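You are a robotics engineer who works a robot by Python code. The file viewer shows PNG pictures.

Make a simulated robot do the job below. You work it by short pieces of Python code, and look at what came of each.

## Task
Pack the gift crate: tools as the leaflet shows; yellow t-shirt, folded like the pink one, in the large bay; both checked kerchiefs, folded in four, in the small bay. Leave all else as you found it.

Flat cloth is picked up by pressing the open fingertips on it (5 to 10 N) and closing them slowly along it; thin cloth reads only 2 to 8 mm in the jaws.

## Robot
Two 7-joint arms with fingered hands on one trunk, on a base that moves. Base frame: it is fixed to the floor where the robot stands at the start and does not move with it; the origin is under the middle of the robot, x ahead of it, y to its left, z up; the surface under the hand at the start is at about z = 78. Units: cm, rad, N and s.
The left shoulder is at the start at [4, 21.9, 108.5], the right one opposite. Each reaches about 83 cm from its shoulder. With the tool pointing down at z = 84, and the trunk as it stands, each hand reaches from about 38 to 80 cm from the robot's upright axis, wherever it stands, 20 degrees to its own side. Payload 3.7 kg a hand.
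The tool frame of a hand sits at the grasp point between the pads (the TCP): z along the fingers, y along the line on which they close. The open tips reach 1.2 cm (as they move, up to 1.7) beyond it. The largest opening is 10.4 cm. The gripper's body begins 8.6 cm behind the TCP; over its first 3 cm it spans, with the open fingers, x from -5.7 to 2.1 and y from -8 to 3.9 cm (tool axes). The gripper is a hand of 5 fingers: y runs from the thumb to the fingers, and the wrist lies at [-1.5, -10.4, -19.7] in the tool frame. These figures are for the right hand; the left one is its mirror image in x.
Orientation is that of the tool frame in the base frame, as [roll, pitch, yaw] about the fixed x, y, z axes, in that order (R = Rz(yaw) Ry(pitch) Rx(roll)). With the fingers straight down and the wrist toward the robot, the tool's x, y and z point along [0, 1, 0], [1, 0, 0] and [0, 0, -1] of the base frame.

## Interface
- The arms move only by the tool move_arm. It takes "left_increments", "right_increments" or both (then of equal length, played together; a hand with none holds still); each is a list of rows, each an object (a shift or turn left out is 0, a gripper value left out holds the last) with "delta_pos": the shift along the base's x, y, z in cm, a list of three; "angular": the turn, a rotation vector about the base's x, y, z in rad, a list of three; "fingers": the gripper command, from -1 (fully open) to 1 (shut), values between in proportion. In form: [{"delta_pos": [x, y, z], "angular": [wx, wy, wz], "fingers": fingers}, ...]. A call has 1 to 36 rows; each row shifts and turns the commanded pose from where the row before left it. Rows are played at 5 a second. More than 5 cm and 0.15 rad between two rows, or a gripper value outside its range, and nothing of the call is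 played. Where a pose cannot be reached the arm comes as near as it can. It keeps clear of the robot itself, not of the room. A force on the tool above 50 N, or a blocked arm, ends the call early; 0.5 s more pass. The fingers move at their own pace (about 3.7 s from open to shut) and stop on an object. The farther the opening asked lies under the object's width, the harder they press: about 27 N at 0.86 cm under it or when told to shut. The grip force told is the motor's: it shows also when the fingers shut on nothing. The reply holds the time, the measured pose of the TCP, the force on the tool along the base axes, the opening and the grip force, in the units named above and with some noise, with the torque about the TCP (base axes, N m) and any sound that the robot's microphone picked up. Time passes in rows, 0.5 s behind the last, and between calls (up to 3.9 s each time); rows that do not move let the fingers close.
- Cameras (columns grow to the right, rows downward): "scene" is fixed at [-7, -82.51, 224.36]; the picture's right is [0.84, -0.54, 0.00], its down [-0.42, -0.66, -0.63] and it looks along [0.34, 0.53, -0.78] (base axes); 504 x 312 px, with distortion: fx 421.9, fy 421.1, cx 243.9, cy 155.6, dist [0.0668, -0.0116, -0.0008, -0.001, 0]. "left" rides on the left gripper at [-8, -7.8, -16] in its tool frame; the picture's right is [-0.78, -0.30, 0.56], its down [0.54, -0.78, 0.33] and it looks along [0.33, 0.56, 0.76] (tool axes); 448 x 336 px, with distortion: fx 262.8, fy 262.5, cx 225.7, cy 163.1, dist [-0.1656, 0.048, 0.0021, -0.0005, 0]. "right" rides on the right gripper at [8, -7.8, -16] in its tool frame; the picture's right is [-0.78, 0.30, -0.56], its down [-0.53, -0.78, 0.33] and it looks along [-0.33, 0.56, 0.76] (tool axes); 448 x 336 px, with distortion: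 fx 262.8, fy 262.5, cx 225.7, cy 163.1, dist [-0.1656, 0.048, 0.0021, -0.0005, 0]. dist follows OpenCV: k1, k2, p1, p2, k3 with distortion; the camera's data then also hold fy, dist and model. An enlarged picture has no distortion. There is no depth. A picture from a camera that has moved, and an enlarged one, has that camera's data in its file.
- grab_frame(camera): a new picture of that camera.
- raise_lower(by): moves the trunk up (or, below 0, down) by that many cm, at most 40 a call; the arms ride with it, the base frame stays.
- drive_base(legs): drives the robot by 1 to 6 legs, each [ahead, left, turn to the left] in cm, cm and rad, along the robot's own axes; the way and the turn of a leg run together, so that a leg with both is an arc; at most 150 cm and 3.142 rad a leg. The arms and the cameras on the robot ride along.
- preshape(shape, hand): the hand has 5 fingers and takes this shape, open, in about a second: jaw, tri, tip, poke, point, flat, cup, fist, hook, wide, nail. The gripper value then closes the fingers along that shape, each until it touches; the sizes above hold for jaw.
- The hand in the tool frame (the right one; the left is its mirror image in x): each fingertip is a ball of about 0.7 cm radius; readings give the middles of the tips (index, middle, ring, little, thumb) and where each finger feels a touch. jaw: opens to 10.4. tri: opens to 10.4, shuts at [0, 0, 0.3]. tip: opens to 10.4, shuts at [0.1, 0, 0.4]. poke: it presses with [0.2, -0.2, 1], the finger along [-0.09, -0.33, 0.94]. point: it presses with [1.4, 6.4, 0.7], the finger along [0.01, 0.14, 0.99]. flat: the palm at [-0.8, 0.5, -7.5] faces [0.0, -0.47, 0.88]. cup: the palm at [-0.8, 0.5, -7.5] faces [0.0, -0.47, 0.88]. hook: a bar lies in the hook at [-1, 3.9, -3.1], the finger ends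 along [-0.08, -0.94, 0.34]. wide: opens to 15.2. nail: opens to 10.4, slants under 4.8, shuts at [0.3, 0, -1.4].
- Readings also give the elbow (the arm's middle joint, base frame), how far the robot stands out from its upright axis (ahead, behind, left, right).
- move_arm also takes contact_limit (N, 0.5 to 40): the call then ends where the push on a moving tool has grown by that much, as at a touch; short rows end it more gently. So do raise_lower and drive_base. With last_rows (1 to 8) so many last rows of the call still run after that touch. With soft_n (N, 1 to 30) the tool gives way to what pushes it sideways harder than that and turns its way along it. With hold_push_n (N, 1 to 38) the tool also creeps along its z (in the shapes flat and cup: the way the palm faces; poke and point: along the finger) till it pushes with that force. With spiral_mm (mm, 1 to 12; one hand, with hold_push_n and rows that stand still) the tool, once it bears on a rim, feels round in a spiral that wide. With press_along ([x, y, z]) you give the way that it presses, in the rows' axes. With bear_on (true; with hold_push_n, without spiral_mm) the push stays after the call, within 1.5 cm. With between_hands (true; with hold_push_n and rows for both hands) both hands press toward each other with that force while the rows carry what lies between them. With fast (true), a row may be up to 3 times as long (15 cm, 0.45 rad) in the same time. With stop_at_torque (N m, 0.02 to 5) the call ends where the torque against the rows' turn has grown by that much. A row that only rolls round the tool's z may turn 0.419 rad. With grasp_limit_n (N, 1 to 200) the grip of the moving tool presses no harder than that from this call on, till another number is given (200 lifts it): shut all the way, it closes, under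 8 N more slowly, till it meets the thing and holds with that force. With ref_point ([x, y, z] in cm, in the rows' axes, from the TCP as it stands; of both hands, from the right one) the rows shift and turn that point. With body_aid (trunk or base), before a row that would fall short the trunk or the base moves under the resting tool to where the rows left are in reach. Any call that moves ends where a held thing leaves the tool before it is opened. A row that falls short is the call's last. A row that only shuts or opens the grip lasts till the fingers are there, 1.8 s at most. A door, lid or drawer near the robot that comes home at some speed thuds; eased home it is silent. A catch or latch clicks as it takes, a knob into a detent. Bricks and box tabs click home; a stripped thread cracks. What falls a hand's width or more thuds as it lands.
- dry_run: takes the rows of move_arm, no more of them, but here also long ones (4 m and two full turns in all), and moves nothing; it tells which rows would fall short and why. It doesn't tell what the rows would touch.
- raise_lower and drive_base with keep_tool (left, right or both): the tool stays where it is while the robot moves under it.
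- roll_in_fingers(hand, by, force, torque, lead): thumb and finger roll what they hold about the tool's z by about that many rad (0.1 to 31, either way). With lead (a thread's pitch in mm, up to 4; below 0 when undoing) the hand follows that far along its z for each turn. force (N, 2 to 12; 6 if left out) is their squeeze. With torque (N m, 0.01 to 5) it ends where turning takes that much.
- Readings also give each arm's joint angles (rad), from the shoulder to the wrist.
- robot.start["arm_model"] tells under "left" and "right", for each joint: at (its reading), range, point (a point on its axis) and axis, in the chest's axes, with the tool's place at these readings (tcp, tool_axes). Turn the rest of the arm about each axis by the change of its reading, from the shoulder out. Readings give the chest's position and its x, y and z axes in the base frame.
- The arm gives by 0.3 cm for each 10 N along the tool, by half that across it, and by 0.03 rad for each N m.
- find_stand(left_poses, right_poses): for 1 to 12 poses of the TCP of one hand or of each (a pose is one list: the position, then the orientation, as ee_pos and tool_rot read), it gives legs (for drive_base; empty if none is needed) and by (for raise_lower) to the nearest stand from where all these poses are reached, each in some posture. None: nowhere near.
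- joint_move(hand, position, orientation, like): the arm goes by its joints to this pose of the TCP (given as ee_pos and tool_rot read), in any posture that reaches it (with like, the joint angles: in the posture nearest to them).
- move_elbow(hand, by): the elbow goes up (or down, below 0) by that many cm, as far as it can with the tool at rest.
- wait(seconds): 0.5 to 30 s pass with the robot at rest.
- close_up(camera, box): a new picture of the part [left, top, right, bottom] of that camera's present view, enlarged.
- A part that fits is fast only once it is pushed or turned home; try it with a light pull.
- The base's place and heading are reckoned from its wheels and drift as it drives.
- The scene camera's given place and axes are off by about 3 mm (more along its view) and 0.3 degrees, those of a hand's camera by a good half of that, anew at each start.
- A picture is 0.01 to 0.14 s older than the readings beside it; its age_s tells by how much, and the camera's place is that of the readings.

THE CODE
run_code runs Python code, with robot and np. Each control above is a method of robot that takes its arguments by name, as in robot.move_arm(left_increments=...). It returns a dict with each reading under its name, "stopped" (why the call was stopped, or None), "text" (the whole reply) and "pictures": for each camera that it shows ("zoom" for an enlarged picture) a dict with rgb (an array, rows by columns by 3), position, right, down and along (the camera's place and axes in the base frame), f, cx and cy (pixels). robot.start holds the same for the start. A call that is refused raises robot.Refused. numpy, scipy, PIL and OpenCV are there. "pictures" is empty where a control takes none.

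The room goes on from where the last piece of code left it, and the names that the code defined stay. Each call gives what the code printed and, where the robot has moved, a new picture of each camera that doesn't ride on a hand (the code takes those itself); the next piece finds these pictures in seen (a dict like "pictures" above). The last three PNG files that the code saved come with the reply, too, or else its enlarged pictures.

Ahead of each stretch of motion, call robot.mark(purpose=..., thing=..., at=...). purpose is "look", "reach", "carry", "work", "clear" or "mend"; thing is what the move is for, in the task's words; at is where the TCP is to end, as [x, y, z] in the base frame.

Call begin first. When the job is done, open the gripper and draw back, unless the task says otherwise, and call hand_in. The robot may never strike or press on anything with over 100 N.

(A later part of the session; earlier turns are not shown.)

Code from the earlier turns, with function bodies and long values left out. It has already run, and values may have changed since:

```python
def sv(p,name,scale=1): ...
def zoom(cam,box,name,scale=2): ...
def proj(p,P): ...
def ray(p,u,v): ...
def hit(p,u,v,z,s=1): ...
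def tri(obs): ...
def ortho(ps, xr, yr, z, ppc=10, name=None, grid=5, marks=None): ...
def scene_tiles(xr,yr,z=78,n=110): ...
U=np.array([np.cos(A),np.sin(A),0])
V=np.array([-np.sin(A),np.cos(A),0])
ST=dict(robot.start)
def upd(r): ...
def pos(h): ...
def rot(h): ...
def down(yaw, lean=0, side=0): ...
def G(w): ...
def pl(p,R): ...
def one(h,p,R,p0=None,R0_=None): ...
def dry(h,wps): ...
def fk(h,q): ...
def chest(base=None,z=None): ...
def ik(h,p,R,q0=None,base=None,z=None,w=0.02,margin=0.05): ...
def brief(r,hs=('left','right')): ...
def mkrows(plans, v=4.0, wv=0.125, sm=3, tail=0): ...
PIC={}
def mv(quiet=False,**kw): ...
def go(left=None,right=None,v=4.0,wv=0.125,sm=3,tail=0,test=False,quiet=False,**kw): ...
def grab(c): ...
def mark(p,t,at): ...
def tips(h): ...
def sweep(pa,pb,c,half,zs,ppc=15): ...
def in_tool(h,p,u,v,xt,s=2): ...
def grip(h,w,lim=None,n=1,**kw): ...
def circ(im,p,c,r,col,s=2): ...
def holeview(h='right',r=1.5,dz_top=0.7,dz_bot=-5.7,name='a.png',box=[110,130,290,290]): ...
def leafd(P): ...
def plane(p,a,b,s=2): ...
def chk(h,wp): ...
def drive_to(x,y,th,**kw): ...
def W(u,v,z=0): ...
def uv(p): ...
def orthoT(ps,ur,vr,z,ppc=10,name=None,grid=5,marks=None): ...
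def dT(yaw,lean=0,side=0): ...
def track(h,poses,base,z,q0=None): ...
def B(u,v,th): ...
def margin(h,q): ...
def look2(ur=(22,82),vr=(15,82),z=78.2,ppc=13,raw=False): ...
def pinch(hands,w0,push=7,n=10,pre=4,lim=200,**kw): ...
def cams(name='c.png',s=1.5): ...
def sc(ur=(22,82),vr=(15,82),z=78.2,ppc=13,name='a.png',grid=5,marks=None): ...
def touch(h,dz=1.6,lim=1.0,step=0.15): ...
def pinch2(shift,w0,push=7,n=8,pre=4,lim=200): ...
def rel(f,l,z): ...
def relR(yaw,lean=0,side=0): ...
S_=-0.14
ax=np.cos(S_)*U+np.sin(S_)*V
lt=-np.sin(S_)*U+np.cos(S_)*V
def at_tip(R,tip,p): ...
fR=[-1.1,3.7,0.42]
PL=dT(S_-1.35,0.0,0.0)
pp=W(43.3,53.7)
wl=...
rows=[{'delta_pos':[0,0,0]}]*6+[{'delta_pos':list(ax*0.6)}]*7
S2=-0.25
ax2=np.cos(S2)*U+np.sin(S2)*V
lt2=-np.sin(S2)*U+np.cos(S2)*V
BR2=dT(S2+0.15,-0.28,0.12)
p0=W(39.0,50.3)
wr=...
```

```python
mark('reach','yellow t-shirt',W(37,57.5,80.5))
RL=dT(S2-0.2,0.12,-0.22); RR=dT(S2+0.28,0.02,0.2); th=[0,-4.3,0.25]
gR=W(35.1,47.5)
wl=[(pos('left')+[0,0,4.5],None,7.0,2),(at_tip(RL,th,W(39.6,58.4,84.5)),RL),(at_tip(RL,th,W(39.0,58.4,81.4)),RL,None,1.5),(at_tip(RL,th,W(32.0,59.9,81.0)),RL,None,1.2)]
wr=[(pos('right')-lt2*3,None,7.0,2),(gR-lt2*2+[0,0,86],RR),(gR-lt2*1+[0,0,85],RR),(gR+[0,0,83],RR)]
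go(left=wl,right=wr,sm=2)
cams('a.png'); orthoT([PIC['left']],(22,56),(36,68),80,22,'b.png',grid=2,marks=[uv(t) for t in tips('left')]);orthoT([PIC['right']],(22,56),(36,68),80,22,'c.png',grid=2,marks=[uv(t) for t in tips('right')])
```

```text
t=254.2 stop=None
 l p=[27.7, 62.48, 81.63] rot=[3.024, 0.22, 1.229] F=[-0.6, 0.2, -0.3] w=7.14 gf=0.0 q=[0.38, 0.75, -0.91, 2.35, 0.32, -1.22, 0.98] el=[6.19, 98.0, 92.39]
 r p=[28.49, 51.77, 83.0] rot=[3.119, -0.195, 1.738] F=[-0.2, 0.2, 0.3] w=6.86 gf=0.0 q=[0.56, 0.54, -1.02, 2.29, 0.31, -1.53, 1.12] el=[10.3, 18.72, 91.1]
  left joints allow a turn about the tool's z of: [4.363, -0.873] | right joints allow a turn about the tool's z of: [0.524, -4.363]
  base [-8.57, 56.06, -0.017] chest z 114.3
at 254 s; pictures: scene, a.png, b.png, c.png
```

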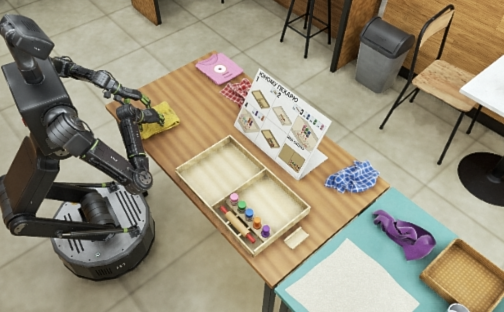

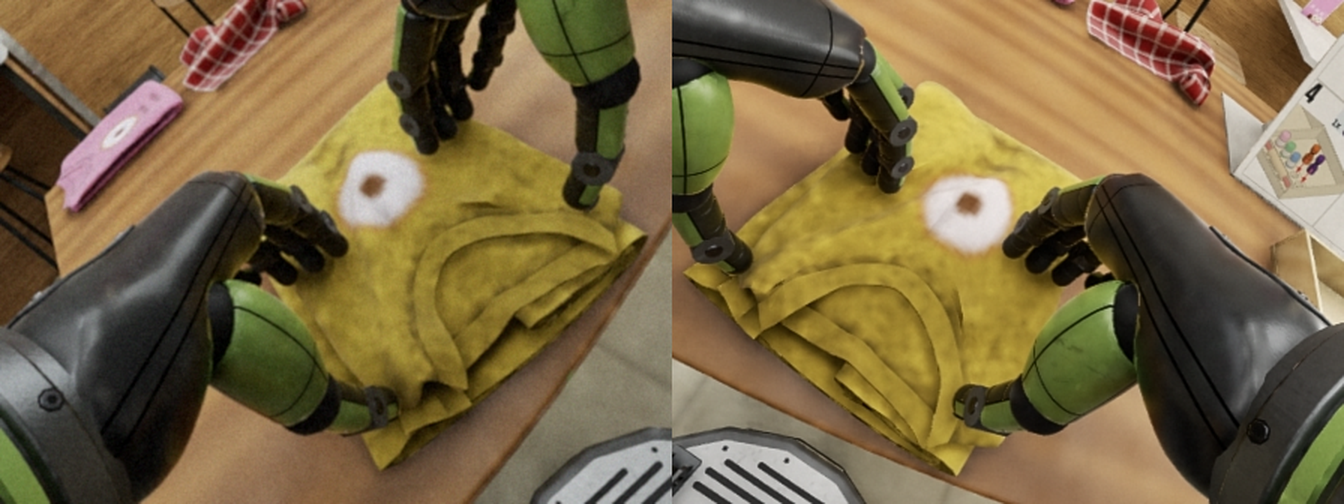

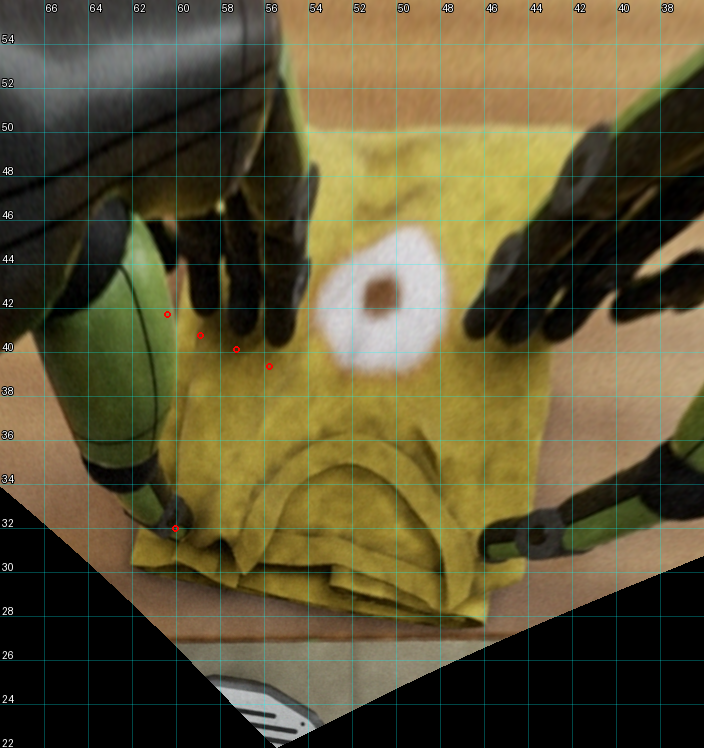

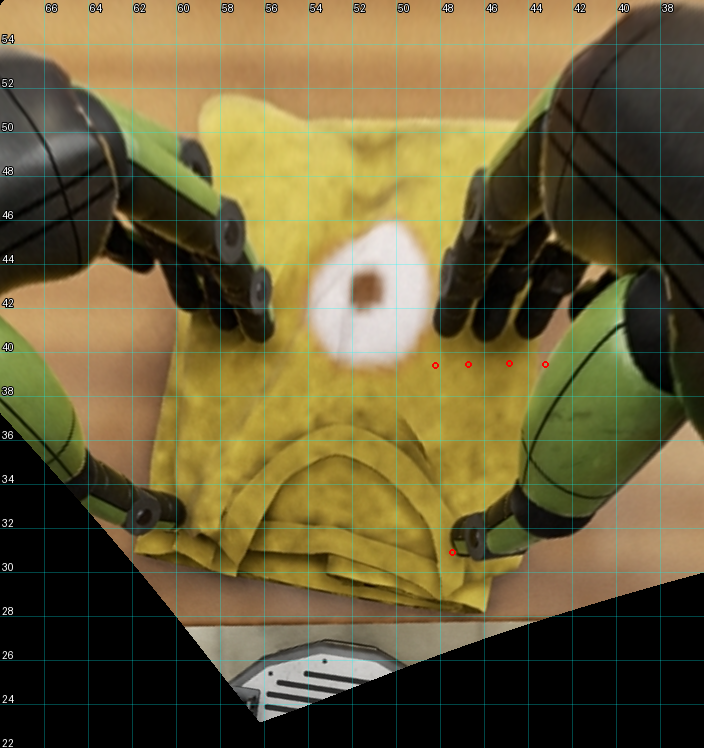

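```python
S_=-0.15; ax=np.cos(S_)*U+np.sin(S_)*V; lt=-np.sin(S_)*U+np.cos(S_)*V
RL=dT(S_-0.22,0.04,-0.23); RR=dT(S_+0.22,0.04,0.23)
gL=W(36.9,57.2); gR=W(35.5,47.2)
go(left=[(gL+[0,0,82.4],RL,None,1.5),(gL+[0,0,80.9],RL,None,1.0)],right=[(gR+[0,0,82.4],RR,None,1.5),(gR+[0,0,81.1],RR,None,1.0)],sm=1,quiet=True)
mark('carry','yellow t-shirt',W(38,7.5,81))
pinch2({'left':[0,0,0],'right':[0,0,0]},7.0,push=8,lim=16,n=14)
print(ST['left_fingertips'],ST['right_fingertips'])
cams('a.png'); Yc=zoom('scene',[125,92,195,148],'c.png')
```

```text
t=262.2 stop=None
 l p=[28.98, 61.33, 80.32] rot=[3.086, 0.225, 1.318] F=[1.8, -0.5, 8.6] w=2.27 gf=15.8 q=[0.41, 0.66, -0.92, 2.27, 0.31, -1.31, 1.01] el=[7.51, 95.5, 90.89]
 r p=[28.92, 51.81, 80.58] rot=[3.091, -0.234, 1.792] F=[1.8, 1.3, 8.3] w=1.23 gf=16.2 q=[0.5, 0.59, -1.02, 2.24, 0.29, -1.35, 1.07] el=[8.5, 17.4, 90.79]
  left joints allow a turn about the tool's z of: [4.189, -0.873] | right joints allow a turn about the tool's z of: [0.698, -4.189]
  base [-8.57, 56.06, -0.017] chest z 114.3
left [36.97 56.87 80.32] tips z [80.27 79.9  79.73 80.59 80.25]
right [35.63 47.45 80.58] tips z [80.45 80.02 80.1  80.81 80.62]
[[-0.6, 1.79, 0.29], [1.07, 1.92, 0.29], [2.83, 1.71, 0.05], [4.31, 1.55, -1.18], [-0.17, -0.95, 0.06]] [[0.65, 1.37, 0.36], [-1.12, 1.32, 0.38], [-2.7, 1.41, -0.08], [-4.32, 1.06, -1.21], [0.24, -0.51, -0.01]]
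at 264 s; pictures: scene, a.png, c.png
```

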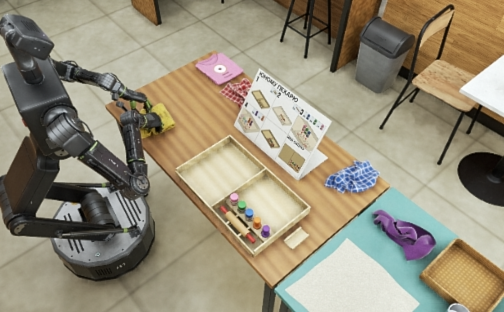

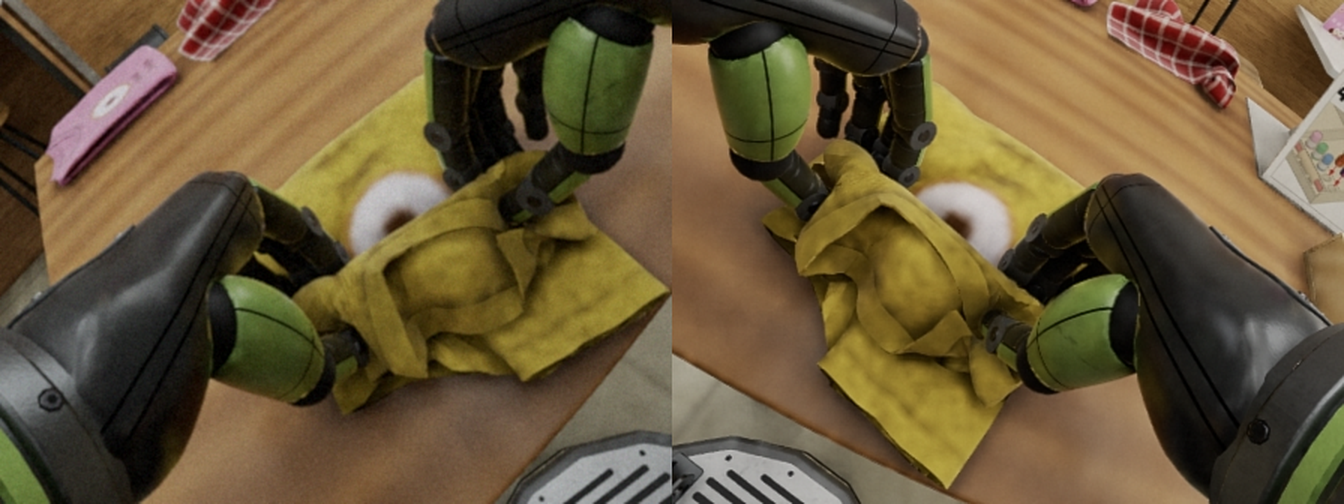

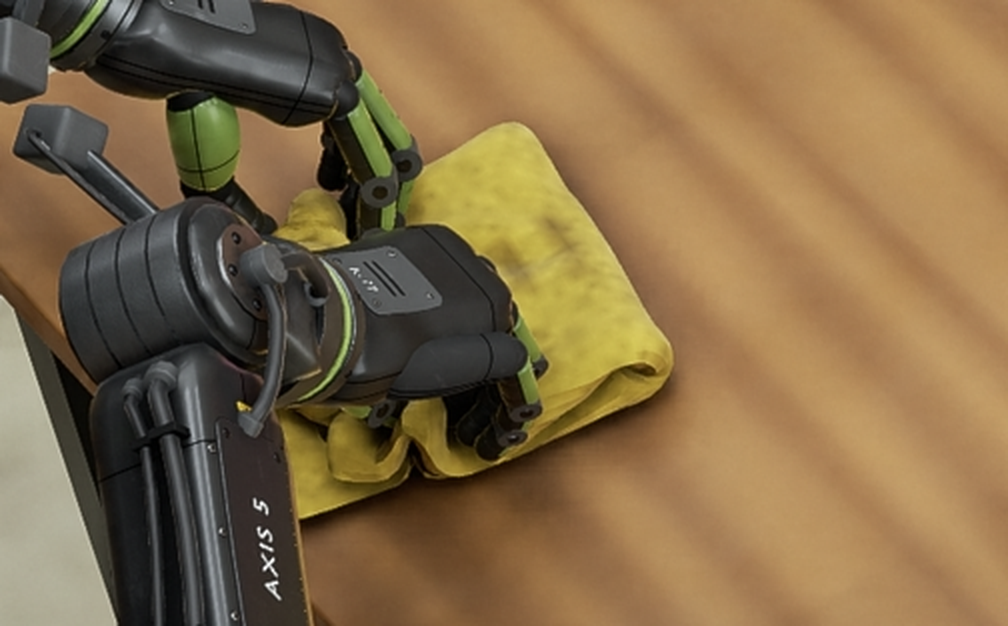

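```python
go(left=[(pos('left')+[0,0,4.3]+ax*0.5,None,None,1.0)],right=[(pos('right')+[0,0,4.1]+ax*0.5,None,None,1.0)],sm=2)
cams('a.png'); Yc=zoom('scene',[125,92,195,148],'c.png')
```

```text
t=265.6 stop=None
 l p=[29.38, 61.41, 84.14] rot=[3.102, 0.225, 1.323] F=[-0.5, 0.6, -0.9] w=1.57 gf=15.9 q=[0.5, 0.64, -0.87, 2.33, 0.42, -1.44, 1.01] el=[9.71, 94.99, 91.69]
 r p=[29.27, 51.79, 84.2] rot=[3.102, -0.235, 1.788] F=[-0.2, 0.4, 0.2] w=0.94 gf=15.8 q=[0.57, 0.56, -0.97, 2.29, 0.39, -1.46, 1.07] el=[10.4, 17.9, 91.7]
  left joints allow a turn about the tool's z of: [4.189, -0.698] | right joints allow a turn about the tool's z of: [0.698, -4.189]
  base [-8.57, 56.06, -0.017] chest z 114.3
at 266 s; pictures: scene, a.png, c.png
```

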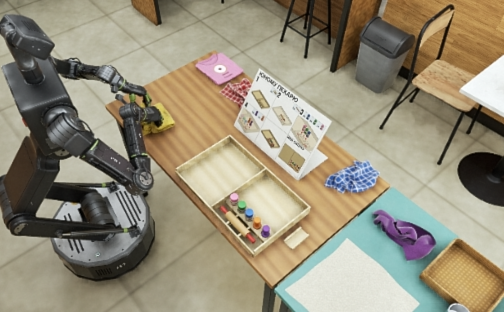

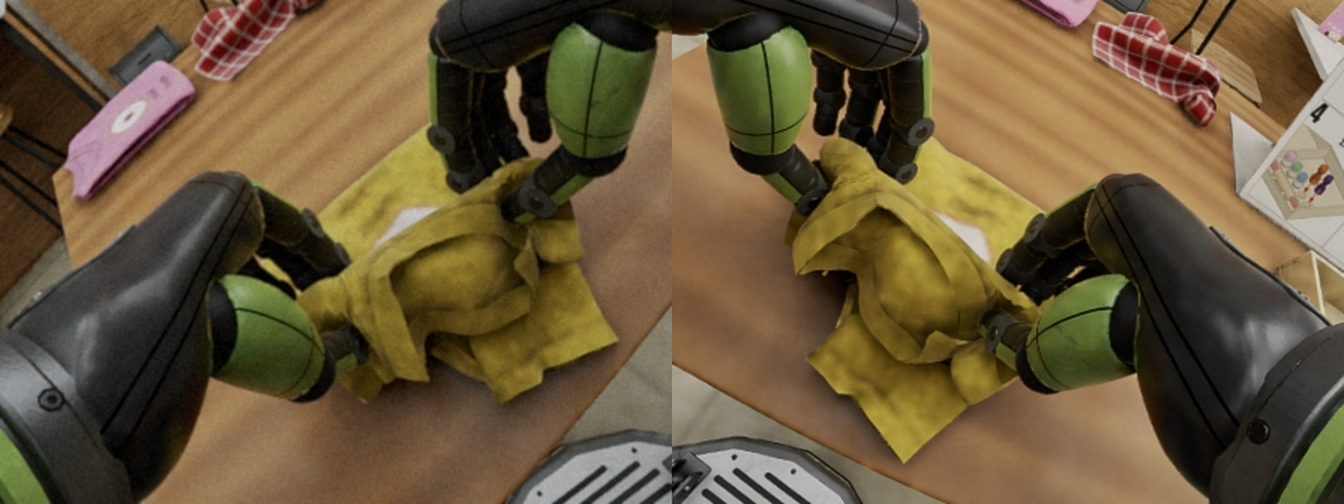

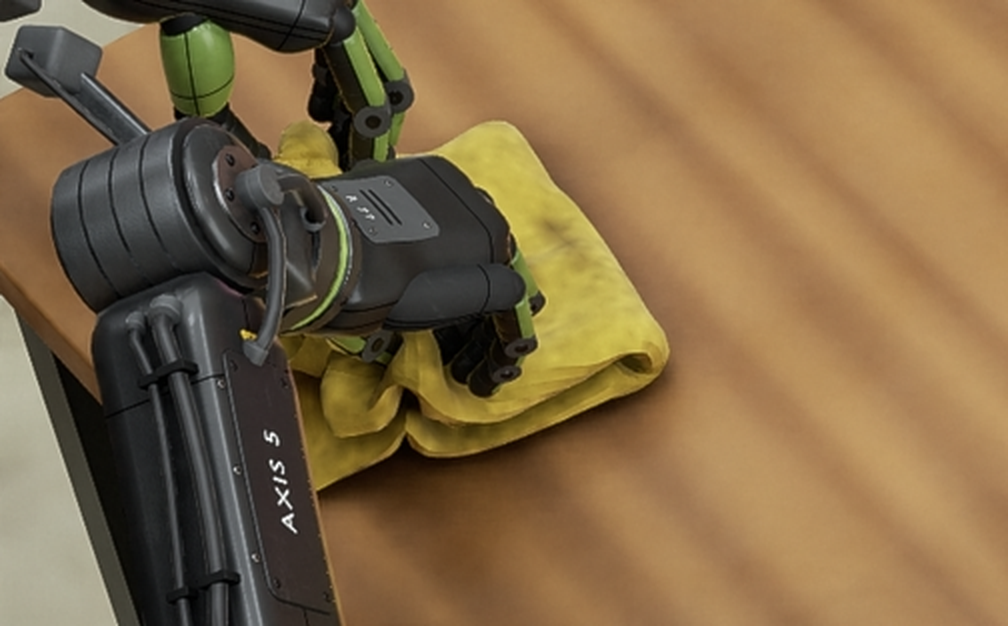

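```python
go(left=[(pos('left')+[0,0,7]+ax*2.5,None,None,1.5)],right=[(pos('right')+[0,0,7]+ax*2.5,None,None,1.5)],sm=2)
cams('a.png'); Yc=zoom('scene',[120,80,195,148],'c.png')
```

```text
t=267.2 stop=None
 l p=[31.83, 61.35, 91.16] rot=[3.103, 0.225, 1.321] F=[-0.4, 0.3, -0.9] w=1.33 gf=16.0 q=[0.69, 0.57, -0.78, 2.32, 0.61, -1.62, 0.99] el=[14.5, 93.31, 94.09]
 r p=[31.79, 51.66, 91.28] rot=[3.102, -0.235, 1.788] F=[-0.3, 0.5, 0.0] w=0.7 gf=16.1 q=[0.74, 0.5, -0.86, 2.28, 0.58, -1.63, 1.04] el=[14.92, 19.51, 94.28]
  left joints allow a turn about the tool's z of: [4.014, -1.745] | right joints allow a turn about the tool's z of: [1.571, -4.189]
  base [-8.57, 56.06, -0.017] chest z 114.3
at 268 s; pictures: scene, a.png, c.png
```

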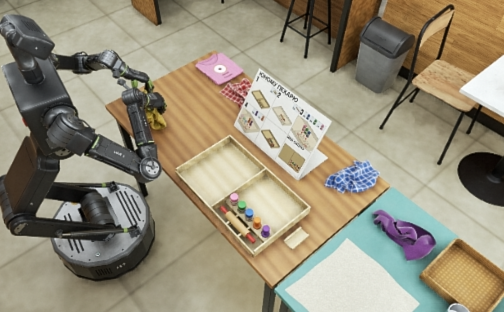

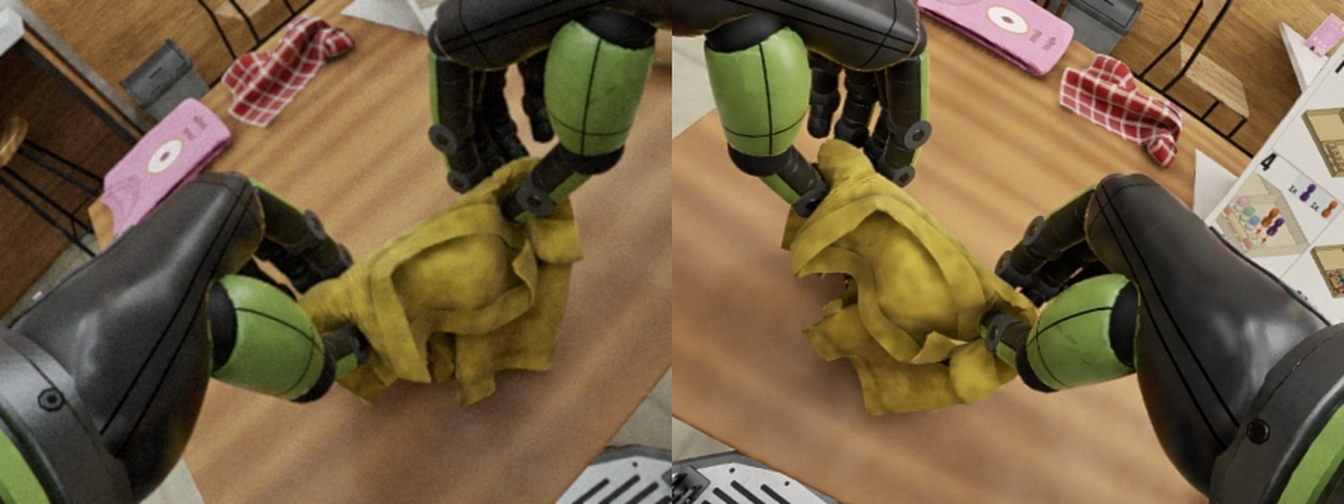

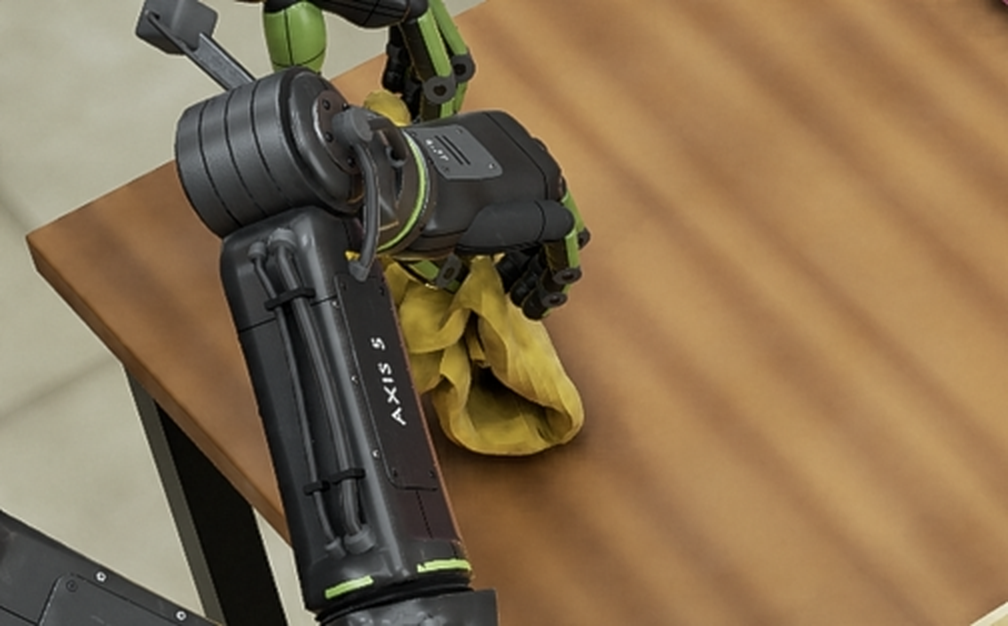

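```python
go(left=[(pos('left')+[0,0,9]+ax*4,None,None,2.0)],right=[(pos('right')+[0,0,8.9]+ax*4,None,None,2.0)],sm=3)
drive_to(*B(-1.5,7.3,0))
print(uv(pos('left')),uv(pos('right')))
cams('a.png'); orthoT([PIC['left'],PIC['right']],(24,66),(-12,28),83.1,18,'b.png',grid=2); Yc=zoom('scene',[165,110,295,220],'c.png')
```

```text
t=269.7 stop=None
 l p=[35.82, 61.26, 100.09] rot=[3.103, 0.225, 1.321] F=[-0.5, 0.3, -1.1] w=1.33 gf=16.1 q=[0.96, 0.47, -0.67, 2.18, 0.82, -1.78, 0.96] el=[20.29, 90.51, 99.01]
 r p=[35.79, 51.66, 100.12] rot=[3.102, -0.235, 1.789] F=[-0.5, 0.2, 0.1] w=0.7 gf=16.1 q=[1.0, 0.42, -0.75, 2.14, 0.79, -1.77, 1.01] el=[20.32, 21.81, 99.61]
  left joints allow a turn about the tool's z of: [3.84, -2.618] | right joints allow a turn about the tool's z of: [2.618, -3.84]
  base [-8.57, 56.06, -0.017] chest z 114.3
t=272.8 stop=None
 l p=[40.4, 18.94, 100.12] rot=[3.102, 0.221, 1.468] F=[-0.8, 0.3, -0.9] w=1.36 gf=16.0 q=[0.95, 0.48, -0.67, 2.18, 0.82, -1.78, 0.95] el=[20.7, 45.9, 98.9]
 r p=[41.72, 9.41, 100.1] rot=[3.101, -0.237, 1.936] F=[-0.2, -0.2, 0.2] w=0.66 gf=16.0 q=[1.0, 0.41, -0.75, 2.14, 0.79, -1.77, 1.01] el=[30.79, -22.11, 99.61]
  base [-2.87, 7.04, 0.126] chest z 114.3
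[ 42.58  13.33 100.12] [ 42.61   3.71 100.1 ]
at 276 s; pictures: scene, a.png, b.png, c.png
```

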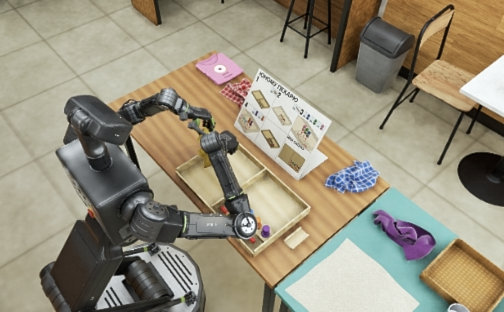

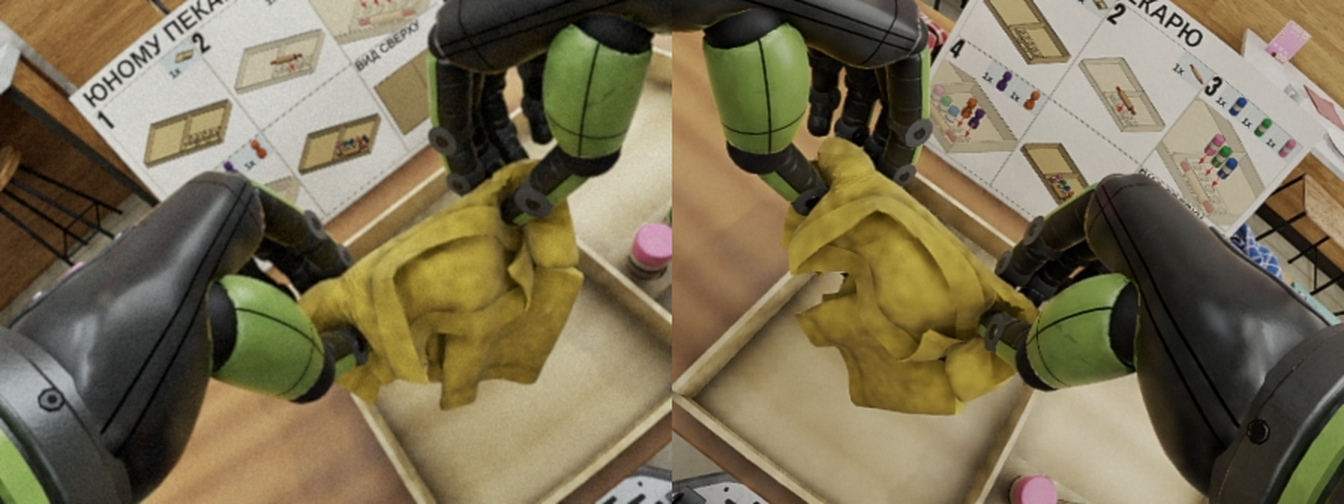

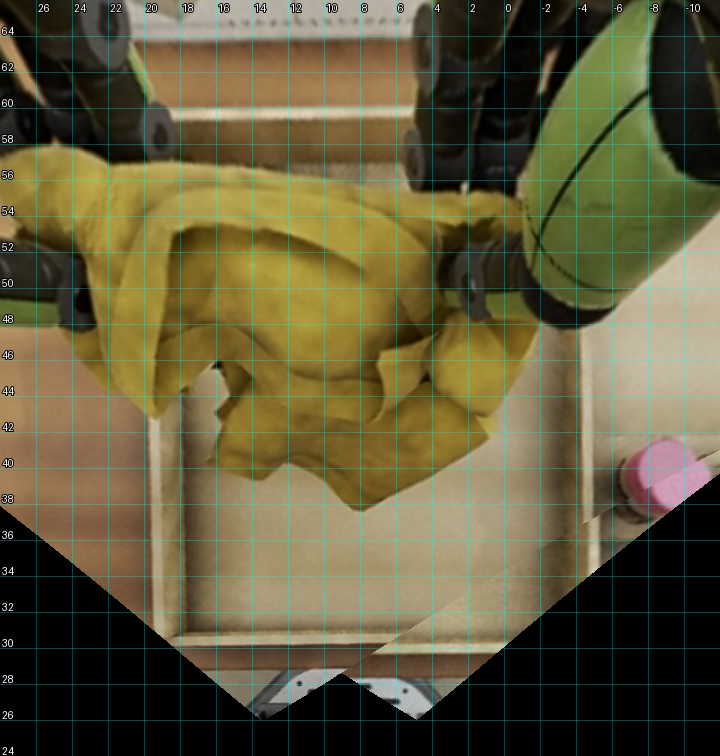

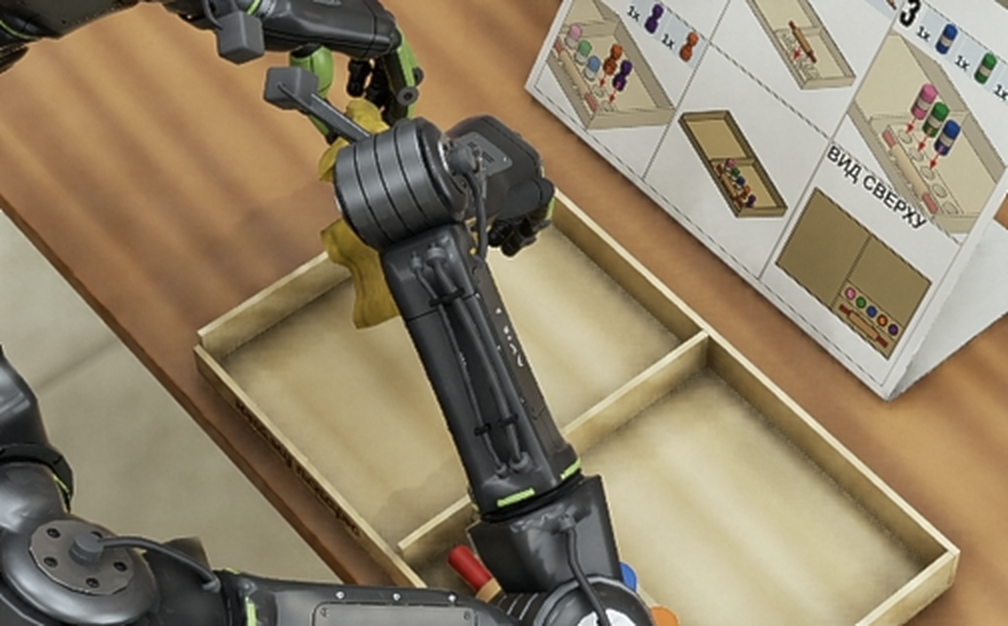

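```python
path=[(51.5,96,0.04),(52,91.5,0.04),(46,89.3,-0.1),(41,86.5,-0.25),(41.3,83.5,-0.12),(41.4,81.8,0.02)]
wl=[(W(u,12.05,z),dT(-0.22,l,-0.23)) for u,z,l in path]; wr=[(W(u,2.4,z),dT(0.22,l,0.23)) for u,z,l in path]
mark('carry','yellow t-shirt',wr[-1][0])
go(left=wl[:4],right=wr[:4],v=2.0)
cams('a.png'); Yc=zoom('scene',[165,125,275,205],'c.png')
```

```text
t=279.8 stop=None
 l p=[38.99, 17.76, 86.45] rot=[-2.891, 0.227, 1.546] F=[0.0, 0.8, -1.7] w=1.33 gf=15.7 q=[0.74, 0.44, -0.79, 1.99, 0.76, -1.68, 0.91] el=[17.39, 44.3, 93.71]
 r p=[40.25, 8.16, 86.46] rot=[-2.882, -0.219, 1.867] F=[-0.7, 0.6, 0.9] w=0.66 gf=16.3 q=[0.78, 0.45, -0.83, 1.98, 0.79, -1.66, 0.92] el=[26.68, -23.51, 94.5]
  left joints allow a turn about the tool's z of: [3.491, -2.269] | right joints allow a turn about the tool's z of: [2.269, -3.491]
  base [-2.91, 7.26, 0.127] chest z 114.3
at 280 s; pictures: scene, a.png, c.png
```

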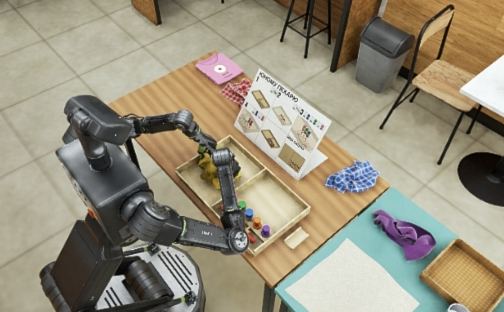

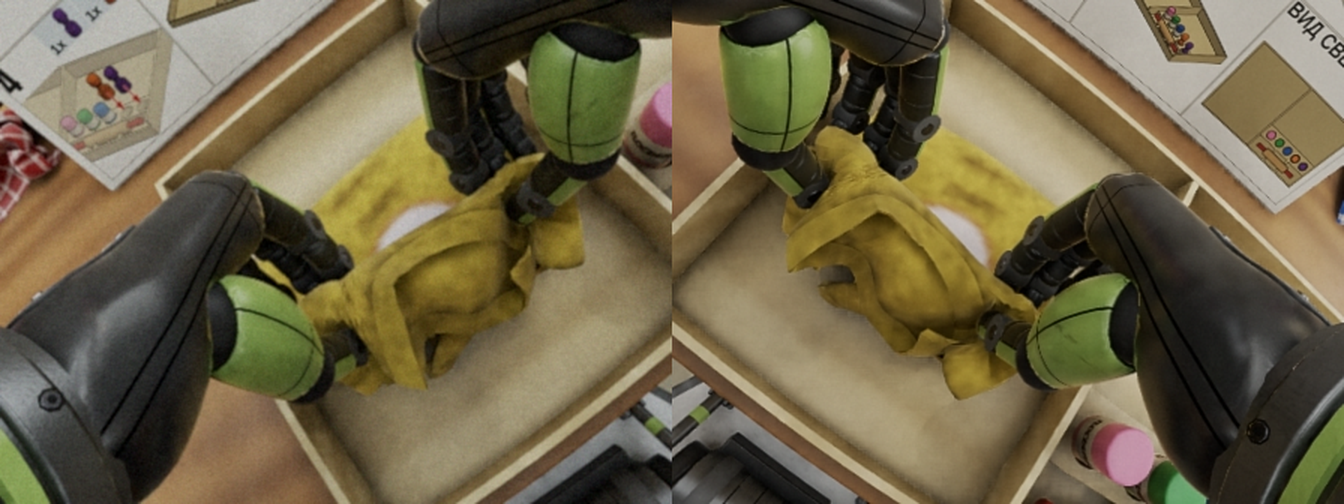

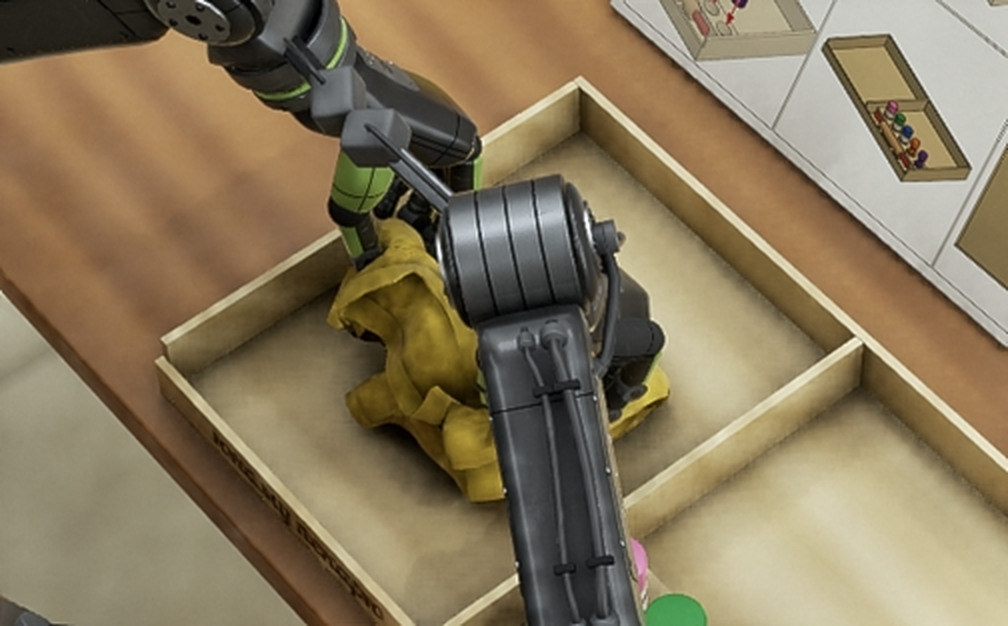

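```python
mark('mend','yellow t-shirt',W(36,2.4,90))
def both(path,vl=12.05,vr=2.4): return dict(left=[(W(u,vl,z),dT(-0.22,l,-0.23)) for u,z,l in path],right=[(W(u,vr,z),dT(0.22,l,0.23)) for u,z,l in path])
go(**both([(41,90.5,-0.25),(37.5,90.3,-0.3)]),v=1.6,sm=2)
cams('a.png'); Yc=zoom('scene',[165,125,275,205],'c.png')
```

```text
t=281.7 stop=None
 l p=[35.57, 16.92, 90.28] rot=[-2.828, 0.22, 1.55] F=[0.3, 1.0, -2.1] w=1.33 gf=15.8 q=[0.9, 0.49, -0.88, 2.09, 0.94, -1.76, 1.09] el=[19.58, 45.91, 97.39]
 r p=[36.87, 7.38, 90.32] rot=[-2.839, -0.223, 1.858] F=[-0.6, 0.4, 1.0] w=0.66 gf=16.6 q=[0.87, 0.49, -0.85, 2.1, 0.93, -1.77, 1.06] el=[28.1, -24.49, 96.8]
  left joints allow a turn about the tool's z of: [3.665, -2.618] | right joints allow a turn about the tool's z of: [2.618, -3.665]
  base [-2.91, 7.26, 0.127] chest z 114.3
at 282 s; pictures: scene, a.png, c.png
```

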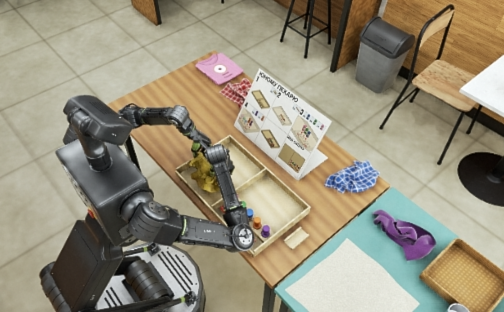

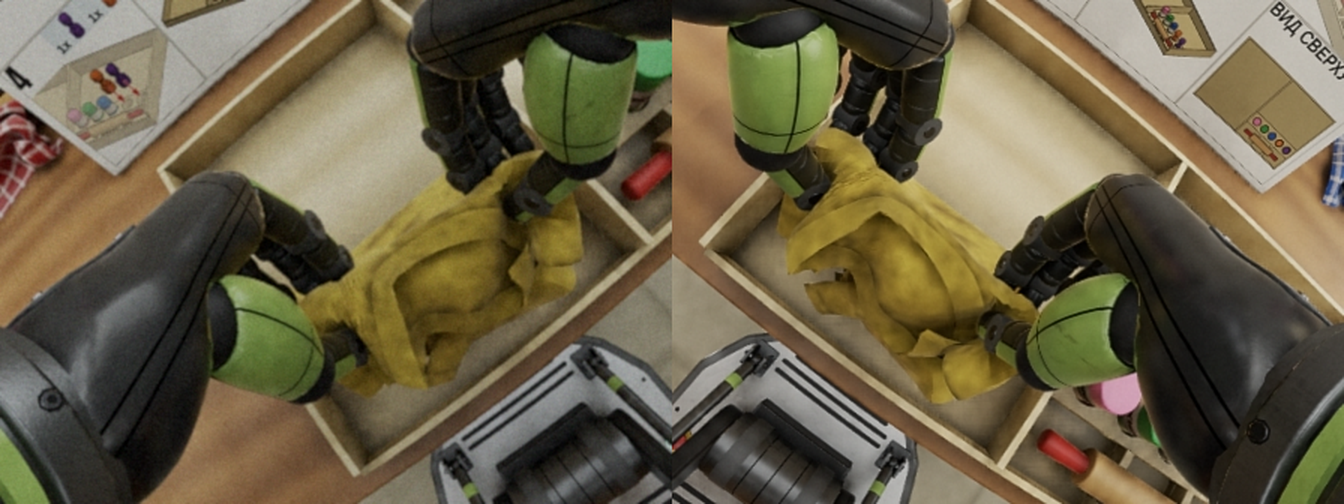

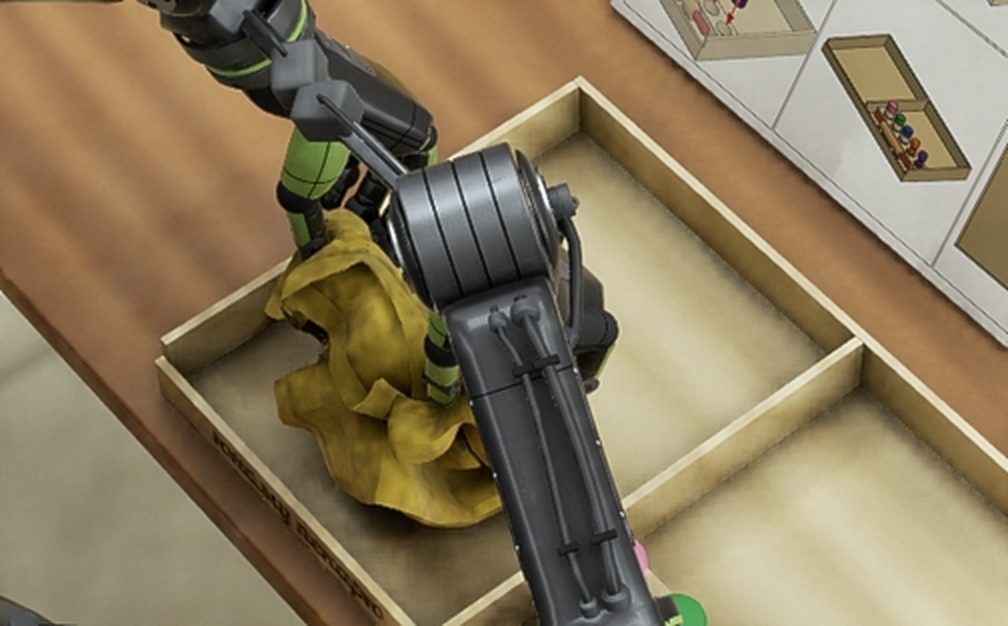

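```python
go(**both([(38.5,97,0.0)]),v=1.8,sm=2)
Ya=zoom('left',[150,60,440,320],'a.png'); Yb=zoom('right',[10,60,300,320],'b.png'); Yc=zoom('scene',[165,115,255,195],'c.png')
```

```text
t=283.7 stop=None
 l p=[36.46, 17.16, 97.1] rot=[-3.141, 0.232, 1.485] F=[-0.7, 0.6, -1.6] w=1.36 gf=15.9 q=[0.96, 0.53, -0.83, 2.3, 0.82, -1.75, 1.14] el=[20.01, 47.2, 99.21]
 r p=[37.8, 7.58, 96.99] rot=[-3.133, -0.23, 1.923] F=[-0.3, 0.5, 0.3] w=0.66 gf=16.4 q=[0.94, 0.52, -0.8, 2.29, 0.82, -1.76, 1.1] el=[29.0, -25.3, 98.71]
  left joints allow a turn about the tool's z of: [4.014, -1.745] | right joints allow a turn about the tool's z of: [1.745, -4.014]
  base [-2.91, 7.26, 0.127] chest z 114.3
at 285 s; pictures: scene, a.png, b.png, c.png
```

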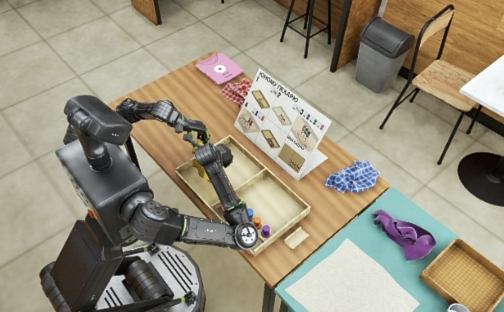

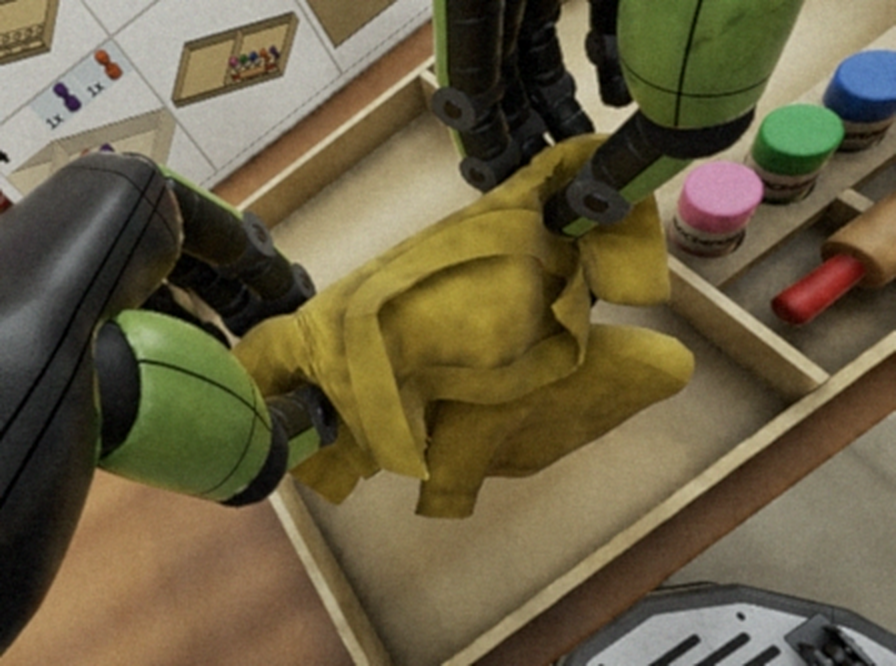

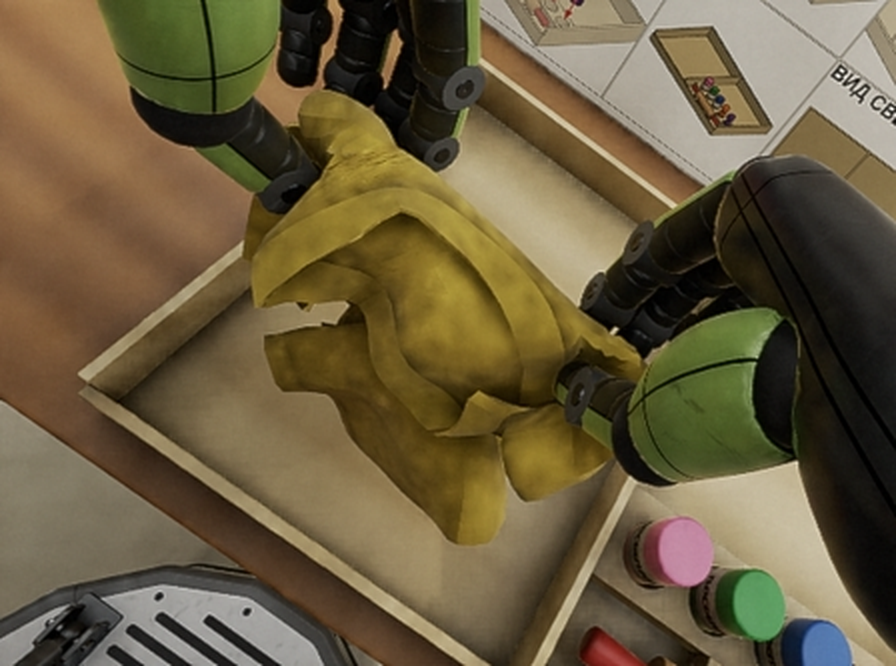

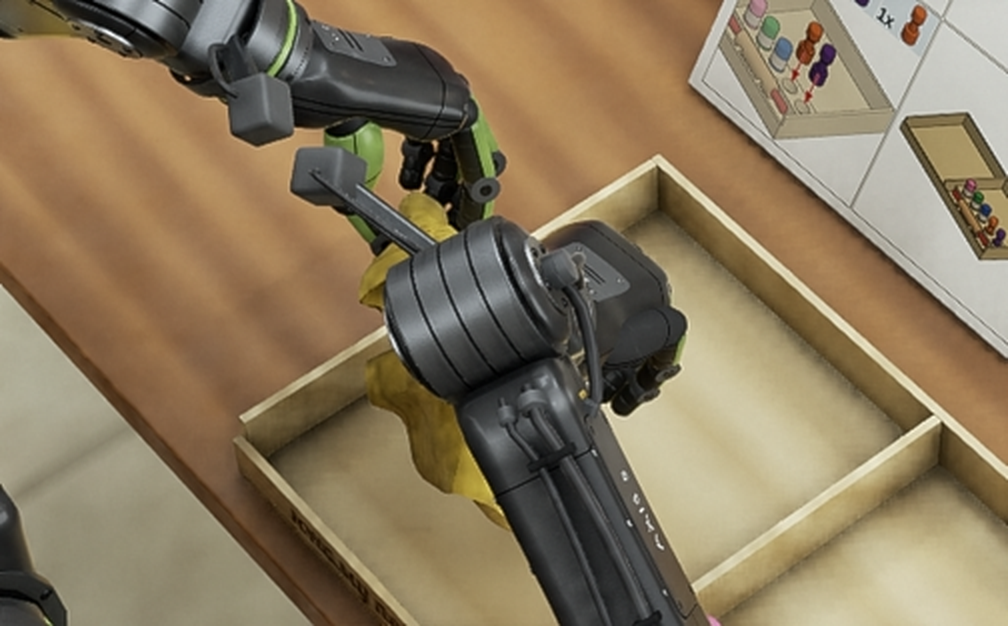

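```python
for nm,a,b in (('flap corner1',(417,514),(265,337)),('flap corner2',(472,515),(277,389)),('round',(692,372),(468,543)),('collarL',(427,478),(257,306)),('shoulderR',(668,300),(525,501)),('collarR',(580,362),(433,433)),('pinklid',(721,189),(679,550))):
    X,res=tri([(Ya,*a,2),(Yb,*b,2)]); print(nm,uv(X),res)
for z in (80,83,86,89): print(z,uv(hit(Yc,505,527,z,2)),uv(hit(Yc,368,402,z,2)))
r=upd(robot.wait(seconds=0.5)); brief(r); print(ST['left_moment'],ST['right_moment'])
```

```text
flap corner1 [34.24 12.13 91.93] [0.25 0.25]
flap corner2 [33.18 10.57 91.7 ] [0.22 0.22]
round [32.57  2.27 93.49] [0.27 0.27]
collarL [33.57 10.72 98.41] [0.17 0.17]
shoulderR [34.29  1.7  95.24] [0.22 0.22]
collarR [34.09  5.23 96.28] [0.18 0.18]
pinklid [38.02 -6.37 88.54] [0.2 0.2]
80 [37.27  6.6  80.  ] [36.61 18.21 80.  ]
83 [36.12  4.78 83.  ] [35.48 16.16 83.  ]
86 [34.97  2.96 86.  ] [34.34 14.1  86.  ]
89 [33.82  1.15 89.  ] [33.21 12.04 89.  ]
t=285.2 stop=None
 l p=[36.44, 17.16, 97.1] rot=[-3.141, 0.232, 1.485] F=[-0.4, 0.4, -1.4] w=1.36 gf=15.8 q=[0.96, 0.53, -0.83, 2.3, 0.82, -1.75, 1.14] el=[19.89, 47.21, 99.2]
 r p=[37.78, 7.58, 96.98] rot=[-3.133, -0.23, 1.923] F=[-0.3, 0.5, 0.3] w=0.66 gf=16.1 q=[0.94, 0.52, -0.8, 2.29, 0.83, -1.76, 1.1] el=[29.0, -25.3, 98.71]
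  base [-2.91, 7.26, 0.127] chest z 114.3
[-0.09, -0.09, -0.04] [-0.1, -0.03, -0.06]
at 285 s; pictures: scene
```

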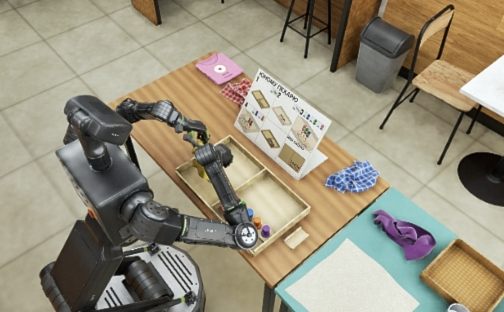

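```python
mark('mend','yellow t-shirt',W(43,2.4,83))
go(**both([(46.5,95,0.0),(46.5,91.5,0.0),(41,89,-0.1),(37.0,86.3,-0.1),(37.2,84.6,-0.1),(43.5,84.0,-0.2)]),v=1.6,sm=2)
Ya=zoom('left',[150,30,440,330],'a.png'); Yb=zoom('right',[10,30,300,330],'b.png'); Yc=zoom('scene',[165,125,275,205],'c.png')
```

```text
t=289.8 stop=None
 l p=[41.62, 17.83, 83.94] rot=[-2.942, 0.223, 1.535] F=[-0.3, 0.6, -1.5] w=1.36 gf=15.9 q=[0.81, 0.5, -0.94, 1.9, 0.76, -1.48, 0.94] el=[17.91, 45.9, 95.4]
 r p=[42.76, 8.23, 84.05] rot=[-2.944, -0.226, 1.882] F=[-0.6, 0.2, 0.9] w=0.66 gf=16.5 q=[0.79, 0.5, -0.91, 1.91, 0.76, -1.49, 0.9] el=[26.59, -24.8, 95.0]
  left joints allow a turn about the tool's z of: [3.316, -2.443] | right joints allow a turn about the tool's z of: [2.443, -3.316]
  base [-2.91, 7.26, 0.127] chest z 114.2
at 291 s; pictures: scene, a.png, b.png, c.png
```

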